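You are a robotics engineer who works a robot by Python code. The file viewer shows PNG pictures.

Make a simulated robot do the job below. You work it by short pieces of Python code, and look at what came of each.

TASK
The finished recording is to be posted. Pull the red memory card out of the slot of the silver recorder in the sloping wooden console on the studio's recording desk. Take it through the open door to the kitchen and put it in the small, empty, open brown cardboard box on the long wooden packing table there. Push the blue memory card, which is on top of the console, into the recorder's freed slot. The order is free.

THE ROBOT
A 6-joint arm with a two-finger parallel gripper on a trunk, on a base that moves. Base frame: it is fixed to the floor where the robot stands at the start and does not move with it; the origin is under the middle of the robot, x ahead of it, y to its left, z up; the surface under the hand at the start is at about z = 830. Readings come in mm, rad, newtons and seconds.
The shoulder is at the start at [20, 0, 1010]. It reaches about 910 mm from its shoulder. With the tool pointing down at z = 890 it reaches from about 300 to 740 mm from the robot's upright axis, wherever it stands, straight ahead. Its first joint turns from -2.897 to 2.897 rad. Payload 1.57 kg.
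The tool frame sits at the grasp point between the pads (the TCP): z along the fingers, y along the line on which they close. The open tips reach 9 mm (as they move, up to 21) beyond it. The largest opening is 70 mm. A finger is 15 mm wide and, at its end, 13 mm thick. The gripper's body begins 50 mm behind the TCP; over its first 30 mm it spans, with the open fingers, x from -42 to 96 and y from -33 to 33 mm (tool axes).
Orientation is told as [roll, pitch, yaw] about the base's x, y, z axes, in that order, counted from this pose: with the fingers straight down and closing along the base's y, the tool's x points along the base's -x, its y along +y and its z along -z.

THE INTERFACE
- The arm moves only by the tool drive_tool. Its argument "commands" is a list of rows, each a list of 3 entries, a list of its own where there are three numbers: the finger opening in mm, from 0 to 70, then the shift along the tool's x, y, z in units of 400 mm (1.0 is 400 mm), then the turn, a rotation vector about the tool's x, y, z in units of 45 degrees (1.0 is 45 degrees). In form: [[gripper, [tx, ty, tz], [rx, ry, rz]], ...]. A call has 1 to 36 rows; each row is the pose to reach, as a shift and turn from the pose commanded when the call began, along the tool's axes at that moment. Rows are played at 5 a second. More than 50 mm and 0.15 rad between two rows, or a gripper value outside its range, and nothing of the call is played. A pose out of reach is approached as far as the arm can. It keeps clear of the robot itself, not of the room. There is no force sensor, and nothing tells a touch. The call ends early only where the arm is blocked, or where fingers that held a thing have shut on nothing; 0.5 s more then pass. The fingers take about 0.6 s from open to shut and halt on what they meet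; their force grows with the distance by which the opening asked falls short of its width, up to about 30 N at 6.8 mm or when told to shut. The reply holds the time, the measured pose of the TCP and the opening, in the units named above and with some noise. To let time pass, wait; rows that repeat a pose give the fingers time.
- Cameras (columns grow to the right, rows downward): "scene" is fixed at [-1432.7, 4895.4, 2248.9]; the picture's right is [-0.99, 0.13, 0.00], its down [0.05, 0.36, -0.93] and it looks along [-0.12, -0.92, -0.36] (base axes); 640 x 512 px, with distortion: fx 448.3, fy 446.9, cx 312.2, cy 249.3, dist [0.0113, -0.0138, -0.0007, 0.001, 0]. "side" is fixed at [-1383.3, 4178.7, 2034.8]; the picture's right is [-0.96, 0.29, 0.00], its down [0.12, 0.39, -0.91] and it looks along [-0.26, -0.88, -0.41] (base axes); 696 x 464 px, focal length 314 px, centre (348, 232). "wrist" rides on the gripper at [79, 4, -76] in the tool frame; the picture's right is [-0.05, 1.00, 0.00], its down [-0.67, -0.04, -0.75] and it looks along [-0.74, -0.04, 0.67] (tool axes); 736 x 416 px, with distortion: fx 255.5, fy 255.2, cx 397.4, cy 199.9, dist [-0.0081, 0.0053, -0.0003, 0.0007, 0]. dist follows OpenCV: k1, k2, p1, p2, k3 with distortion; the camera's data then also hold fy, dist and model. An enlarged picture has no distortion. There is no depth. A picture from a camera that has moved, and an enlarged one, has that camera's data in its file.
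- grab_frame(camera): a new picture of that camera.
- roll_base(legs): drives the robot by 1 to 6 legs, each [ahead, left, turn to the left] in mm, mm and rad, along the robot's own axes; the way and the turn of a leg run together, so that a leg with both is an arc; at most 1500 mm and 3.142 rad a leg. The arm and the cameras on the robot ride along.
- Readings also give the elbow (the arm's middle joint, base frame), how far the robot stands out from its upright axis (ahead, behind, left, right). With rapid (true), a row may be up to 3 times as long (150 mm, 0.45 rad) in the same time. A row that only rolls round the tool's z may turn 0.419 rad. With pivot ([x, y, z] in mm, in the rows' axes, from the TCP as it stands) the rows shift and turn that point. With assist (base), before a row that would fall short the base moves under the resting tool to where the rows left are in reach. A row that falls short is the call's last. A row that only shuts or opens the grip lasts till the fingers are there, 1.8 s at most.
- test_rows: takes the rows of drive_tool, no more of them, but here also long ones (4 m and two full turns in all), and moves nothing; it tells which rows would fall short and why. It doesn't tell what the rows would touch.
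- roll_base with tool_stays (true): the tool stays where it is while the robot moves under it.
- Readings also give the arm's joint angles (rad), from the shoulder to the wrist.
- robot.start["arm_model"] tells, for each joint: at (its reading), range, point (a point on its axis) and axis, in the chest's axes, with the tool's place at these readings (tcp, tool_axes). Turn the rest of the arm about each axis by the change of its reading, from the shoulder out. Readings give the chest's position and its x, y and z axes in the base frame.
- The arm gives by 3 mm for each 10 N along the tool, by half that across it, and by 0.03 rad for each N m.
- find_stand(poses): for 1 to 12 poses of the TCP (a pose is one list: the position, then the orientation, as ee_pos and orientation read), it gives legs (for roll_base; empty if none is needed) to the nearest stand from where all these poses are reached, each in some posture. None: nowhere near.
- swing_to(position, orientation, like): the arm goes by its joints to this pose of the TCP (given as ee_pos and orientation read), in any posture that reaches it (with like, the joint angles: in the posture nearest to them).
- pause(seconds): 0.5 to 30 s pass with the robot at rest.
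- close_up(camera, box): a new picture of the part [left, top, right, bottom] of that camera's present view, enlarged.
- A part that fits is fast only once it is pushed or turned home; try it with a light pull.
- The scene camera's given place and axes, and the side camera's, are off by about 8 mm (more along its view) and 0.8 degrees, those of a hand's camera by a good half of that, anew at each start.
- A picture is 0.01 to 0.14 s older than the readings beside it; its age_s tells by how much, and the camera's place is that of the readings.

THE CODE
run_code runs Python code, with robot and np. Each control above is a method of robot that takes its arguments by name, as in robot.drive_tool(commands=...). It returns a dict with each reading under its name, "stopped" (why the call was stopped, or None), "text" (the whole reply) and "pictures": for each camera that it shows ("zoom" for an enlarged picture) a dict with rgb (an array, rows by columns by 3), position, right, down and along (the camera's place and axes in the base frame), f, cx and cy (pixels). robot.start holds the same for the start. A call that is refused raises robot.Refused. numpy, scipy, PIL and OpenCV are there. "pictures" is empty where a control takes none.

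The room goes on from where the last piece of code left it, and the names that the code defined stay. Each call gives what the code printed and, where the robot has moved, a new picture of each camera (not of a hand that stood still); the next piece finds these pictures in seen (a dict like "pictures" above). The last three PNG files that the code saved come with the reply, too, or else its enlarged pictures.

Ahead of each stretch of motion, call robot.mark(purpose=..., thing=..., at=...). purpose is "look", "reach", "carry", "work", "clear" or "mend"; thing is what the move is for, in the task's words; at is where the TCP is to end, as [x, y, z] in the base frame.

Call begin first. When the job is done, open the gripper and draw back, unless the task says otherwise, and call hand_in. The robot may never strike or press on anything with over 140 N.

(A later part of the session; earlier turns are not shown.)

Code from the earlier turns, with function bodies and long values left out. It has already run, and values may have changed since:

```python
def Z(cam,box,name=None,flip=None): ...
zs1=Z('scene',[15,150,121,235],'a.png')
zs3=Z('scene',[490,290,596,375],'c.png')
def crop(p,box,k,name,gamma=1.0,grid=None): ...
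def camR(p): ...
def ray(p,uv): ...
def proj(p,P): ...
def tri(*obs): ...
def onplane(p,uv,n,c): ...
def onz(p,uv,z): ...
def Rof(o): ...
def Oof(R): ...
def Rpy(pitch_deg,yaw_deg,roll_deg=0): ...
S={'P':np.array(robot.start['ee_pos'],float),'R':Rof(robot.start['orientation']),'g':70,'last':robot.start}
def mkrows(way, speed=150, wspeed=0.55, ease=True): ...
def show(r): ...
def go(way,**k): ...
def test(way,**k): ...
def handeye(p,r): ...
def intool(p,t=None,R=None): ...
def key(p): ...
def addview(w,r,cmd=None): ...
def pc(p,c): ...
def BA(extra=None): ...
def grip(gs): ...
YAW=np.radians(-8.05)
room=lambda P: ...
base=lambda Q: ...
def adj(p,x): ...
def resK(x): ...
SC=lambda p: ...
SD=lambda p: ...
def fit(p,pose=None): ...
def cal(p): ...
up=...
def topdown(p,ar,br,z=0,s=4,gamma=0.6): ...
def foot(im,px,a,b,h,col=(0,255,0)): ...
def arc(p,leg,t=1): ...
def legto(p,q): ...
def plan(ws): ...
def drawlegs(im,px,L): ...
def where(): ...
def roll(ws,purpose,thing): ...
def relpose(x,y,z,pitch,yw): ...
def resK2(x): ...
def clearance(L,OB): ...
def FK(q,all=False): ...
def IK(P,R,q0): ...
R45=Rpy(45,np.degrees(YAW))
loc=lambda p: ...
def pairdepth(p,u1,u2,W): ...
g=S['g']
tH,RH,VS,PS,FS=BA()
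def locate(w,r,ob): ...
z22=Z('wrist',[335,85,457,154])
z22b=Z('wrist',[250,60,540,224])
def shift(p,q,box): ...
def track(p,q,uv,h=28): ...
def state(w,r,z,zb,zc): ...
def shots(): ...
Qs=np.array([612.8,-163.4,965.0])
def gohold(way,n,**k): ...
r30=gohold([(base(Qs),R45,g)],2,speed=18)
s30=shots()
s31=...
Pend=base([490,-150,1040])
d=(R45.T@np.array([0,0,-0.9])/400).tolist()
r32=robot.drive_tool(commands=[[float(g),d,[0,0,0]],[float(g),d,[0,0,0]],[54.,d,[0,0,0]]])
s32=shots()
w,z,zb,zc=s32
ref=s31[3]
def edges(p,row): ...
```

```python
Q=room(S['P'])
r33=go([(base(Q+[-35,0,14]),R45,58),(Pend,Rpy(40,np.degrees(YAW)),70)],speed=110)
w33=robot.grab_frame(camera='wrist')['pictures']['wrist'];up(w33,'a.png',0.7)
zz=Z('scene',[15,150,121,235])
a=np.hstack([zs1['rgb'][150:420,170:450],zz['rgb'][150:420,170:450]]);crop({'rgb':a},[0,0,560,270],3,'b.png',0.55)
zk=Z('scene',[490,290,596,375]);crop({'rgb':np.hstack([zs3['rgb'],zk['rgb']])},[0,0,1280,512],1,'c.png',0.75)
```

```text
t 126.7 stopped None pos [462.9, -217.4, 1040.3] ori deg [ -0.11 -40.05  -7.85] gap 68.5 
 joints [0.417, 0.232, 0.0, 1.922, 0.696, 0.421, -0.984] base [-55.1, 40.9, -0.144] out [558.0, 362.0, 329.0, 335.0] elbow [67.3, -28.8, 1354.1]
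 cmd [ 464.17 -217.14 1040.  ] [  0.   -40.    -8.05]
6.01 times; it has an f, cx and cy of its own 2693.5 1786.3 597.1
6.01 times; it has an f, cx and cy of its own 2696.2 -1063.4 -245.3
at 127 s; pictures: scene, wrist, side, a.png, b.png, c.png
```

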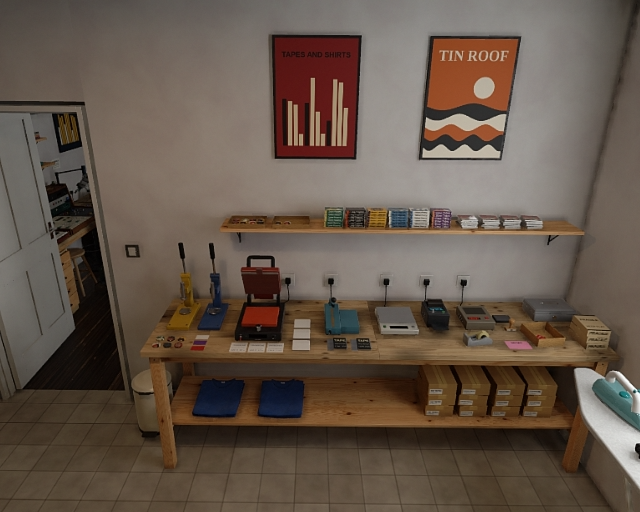

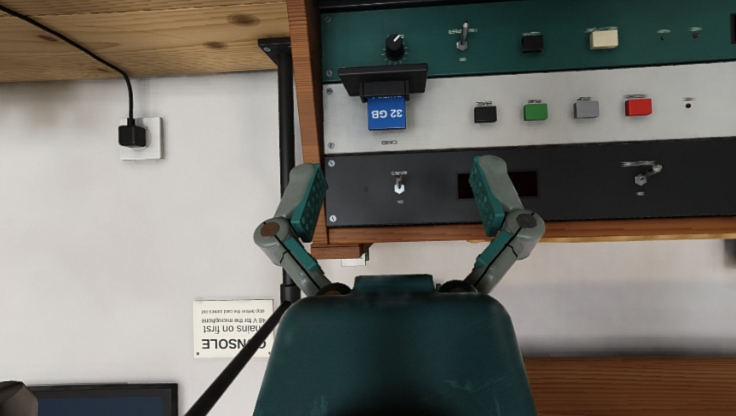

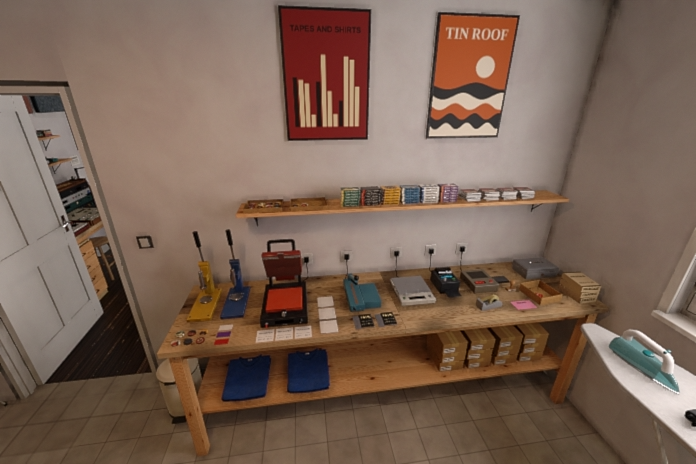

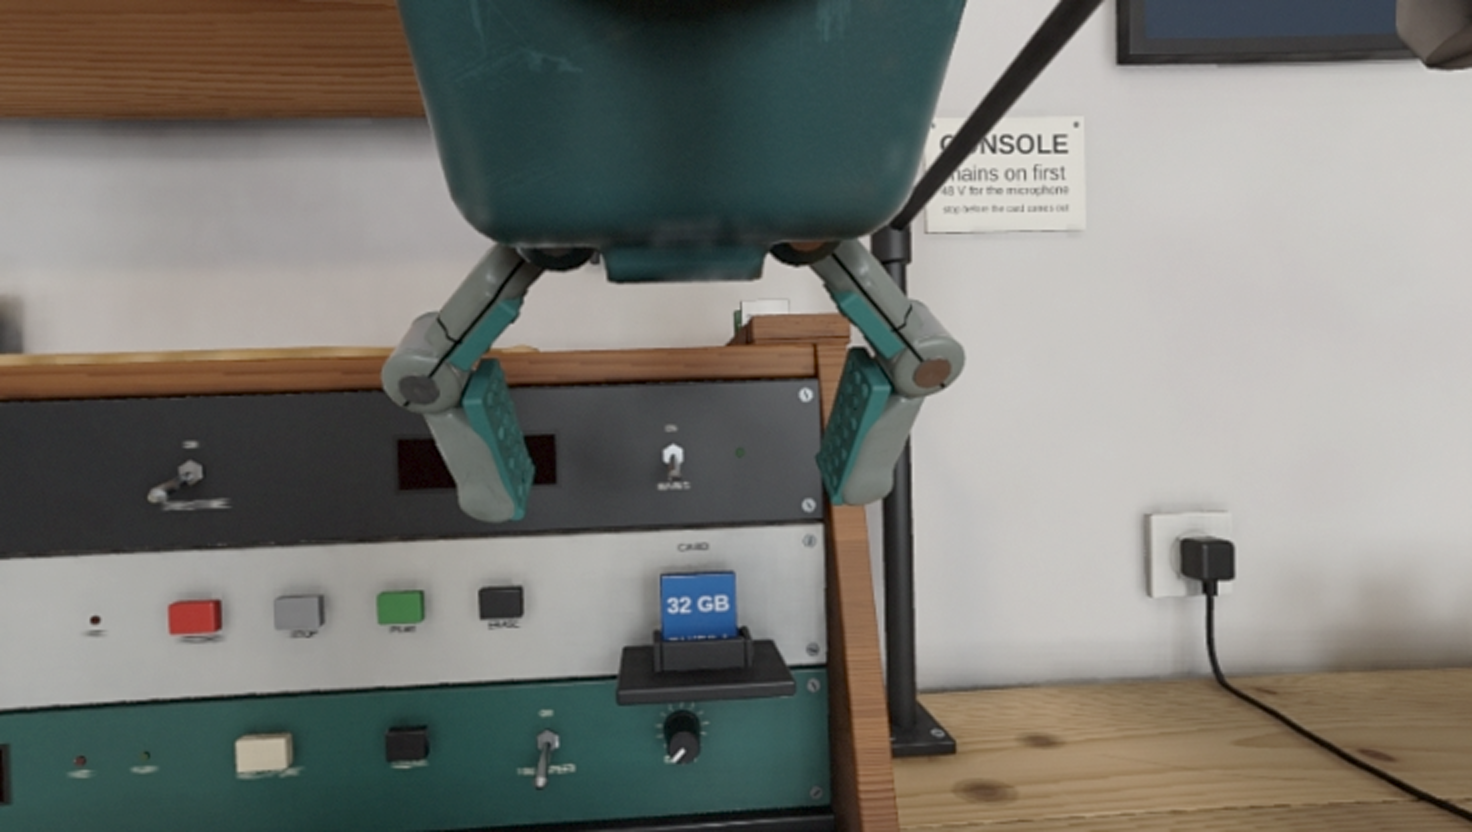

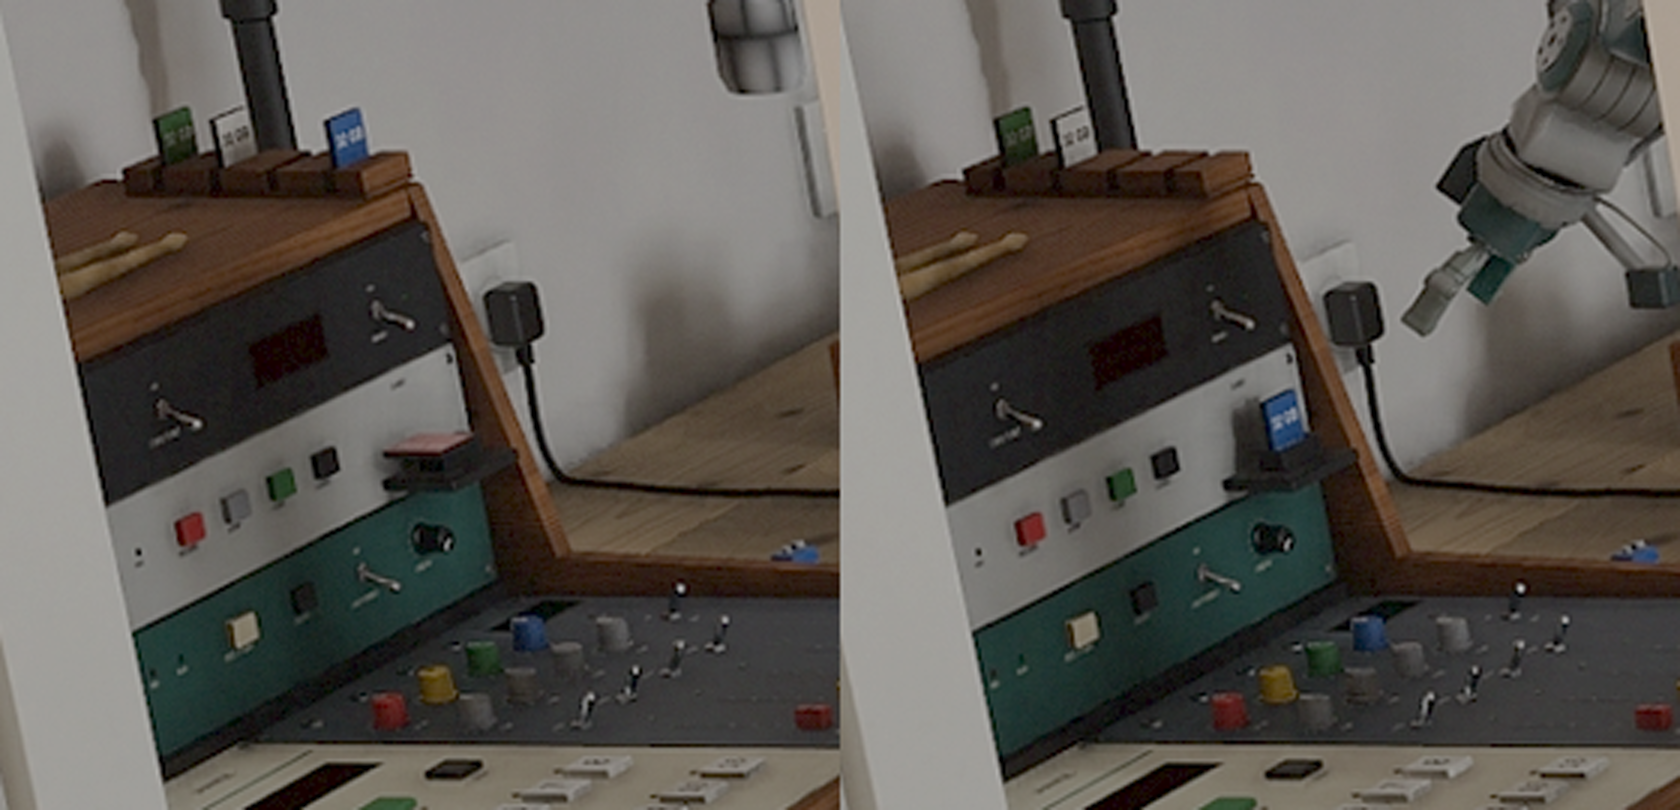

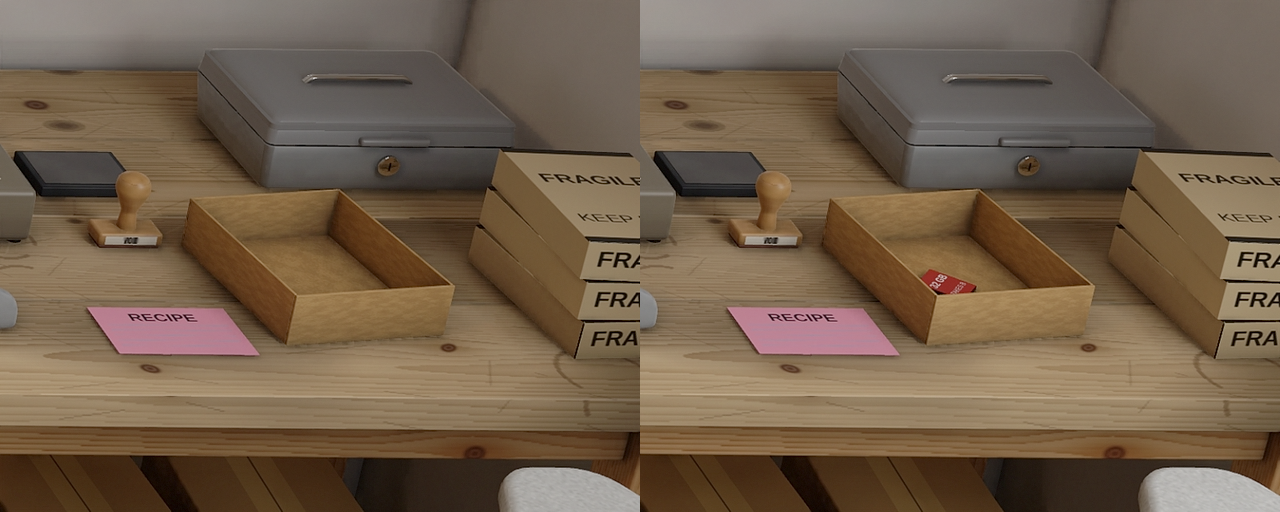

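```python
z33=Z('wrist',[315,72,457,152]);crop(z33,[0,0,736,416],2,'a.png',0.55,50)
for k in ('scr_sl','scr_su','sock_j_m','sock_j_p','CARD'): print(k,proj(cal(z33),PS[k]))
for b in (-179.5,-144.6): print('seated top corner',proj(cal(z33),base([615.3,b,975.4])))
```

```text
5.17 times; it has an f, cx and cy of its own 1322.0 427.4 663.9
scr_sl [74.11 95.99]
scr_su [ 81.34 378.12]
sock_j_m [248.56  55.48]
sock_j_p [464.03  44.28]
CARD [382.88 363.84]
seated top corner [276.54 292.57]
seated top corner [466.51 284.  ]
at 127 s; pictures: a.png
```

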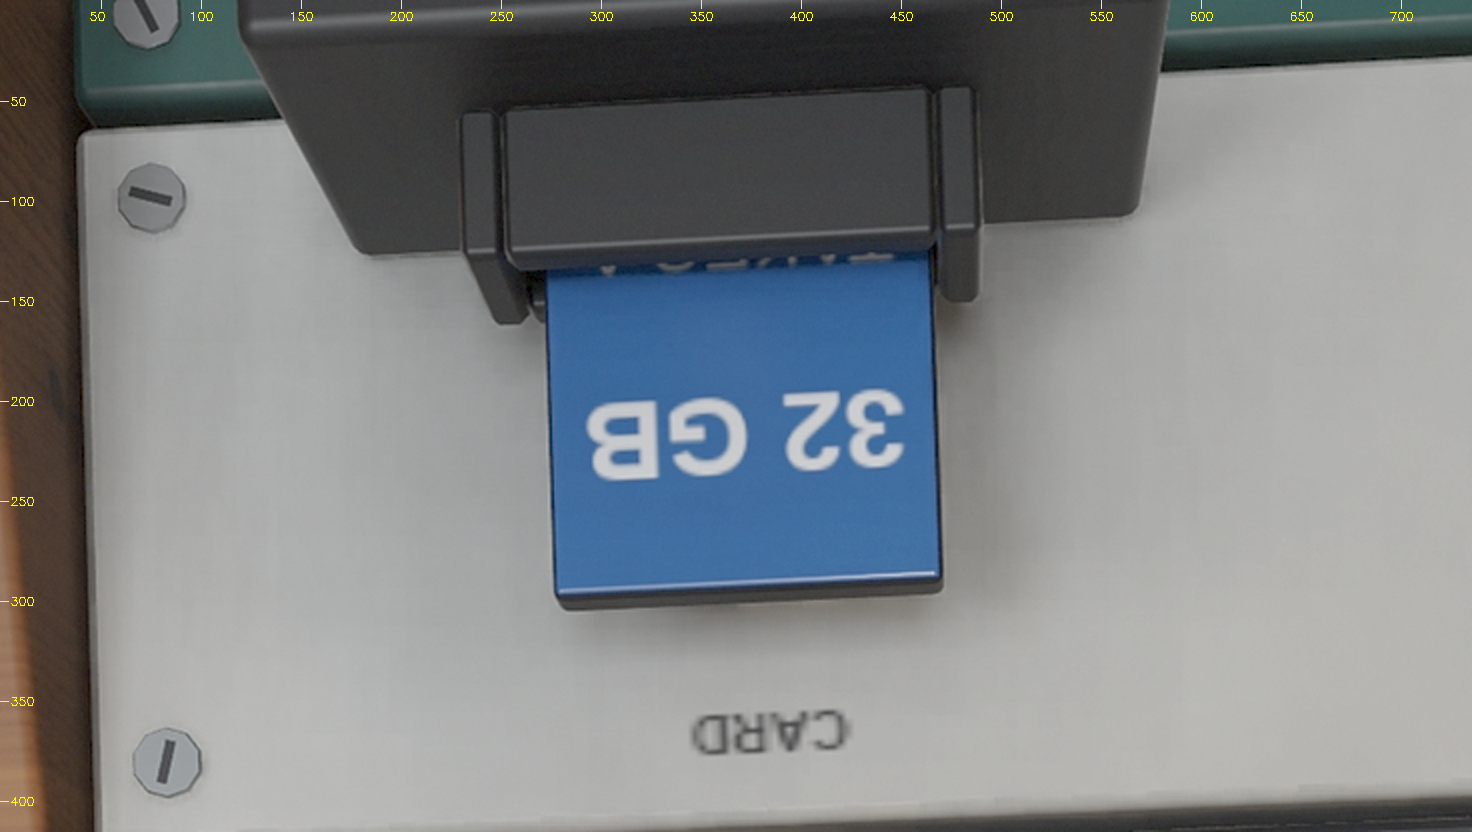

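Request:
hand_in()

```text
Handed in.
```

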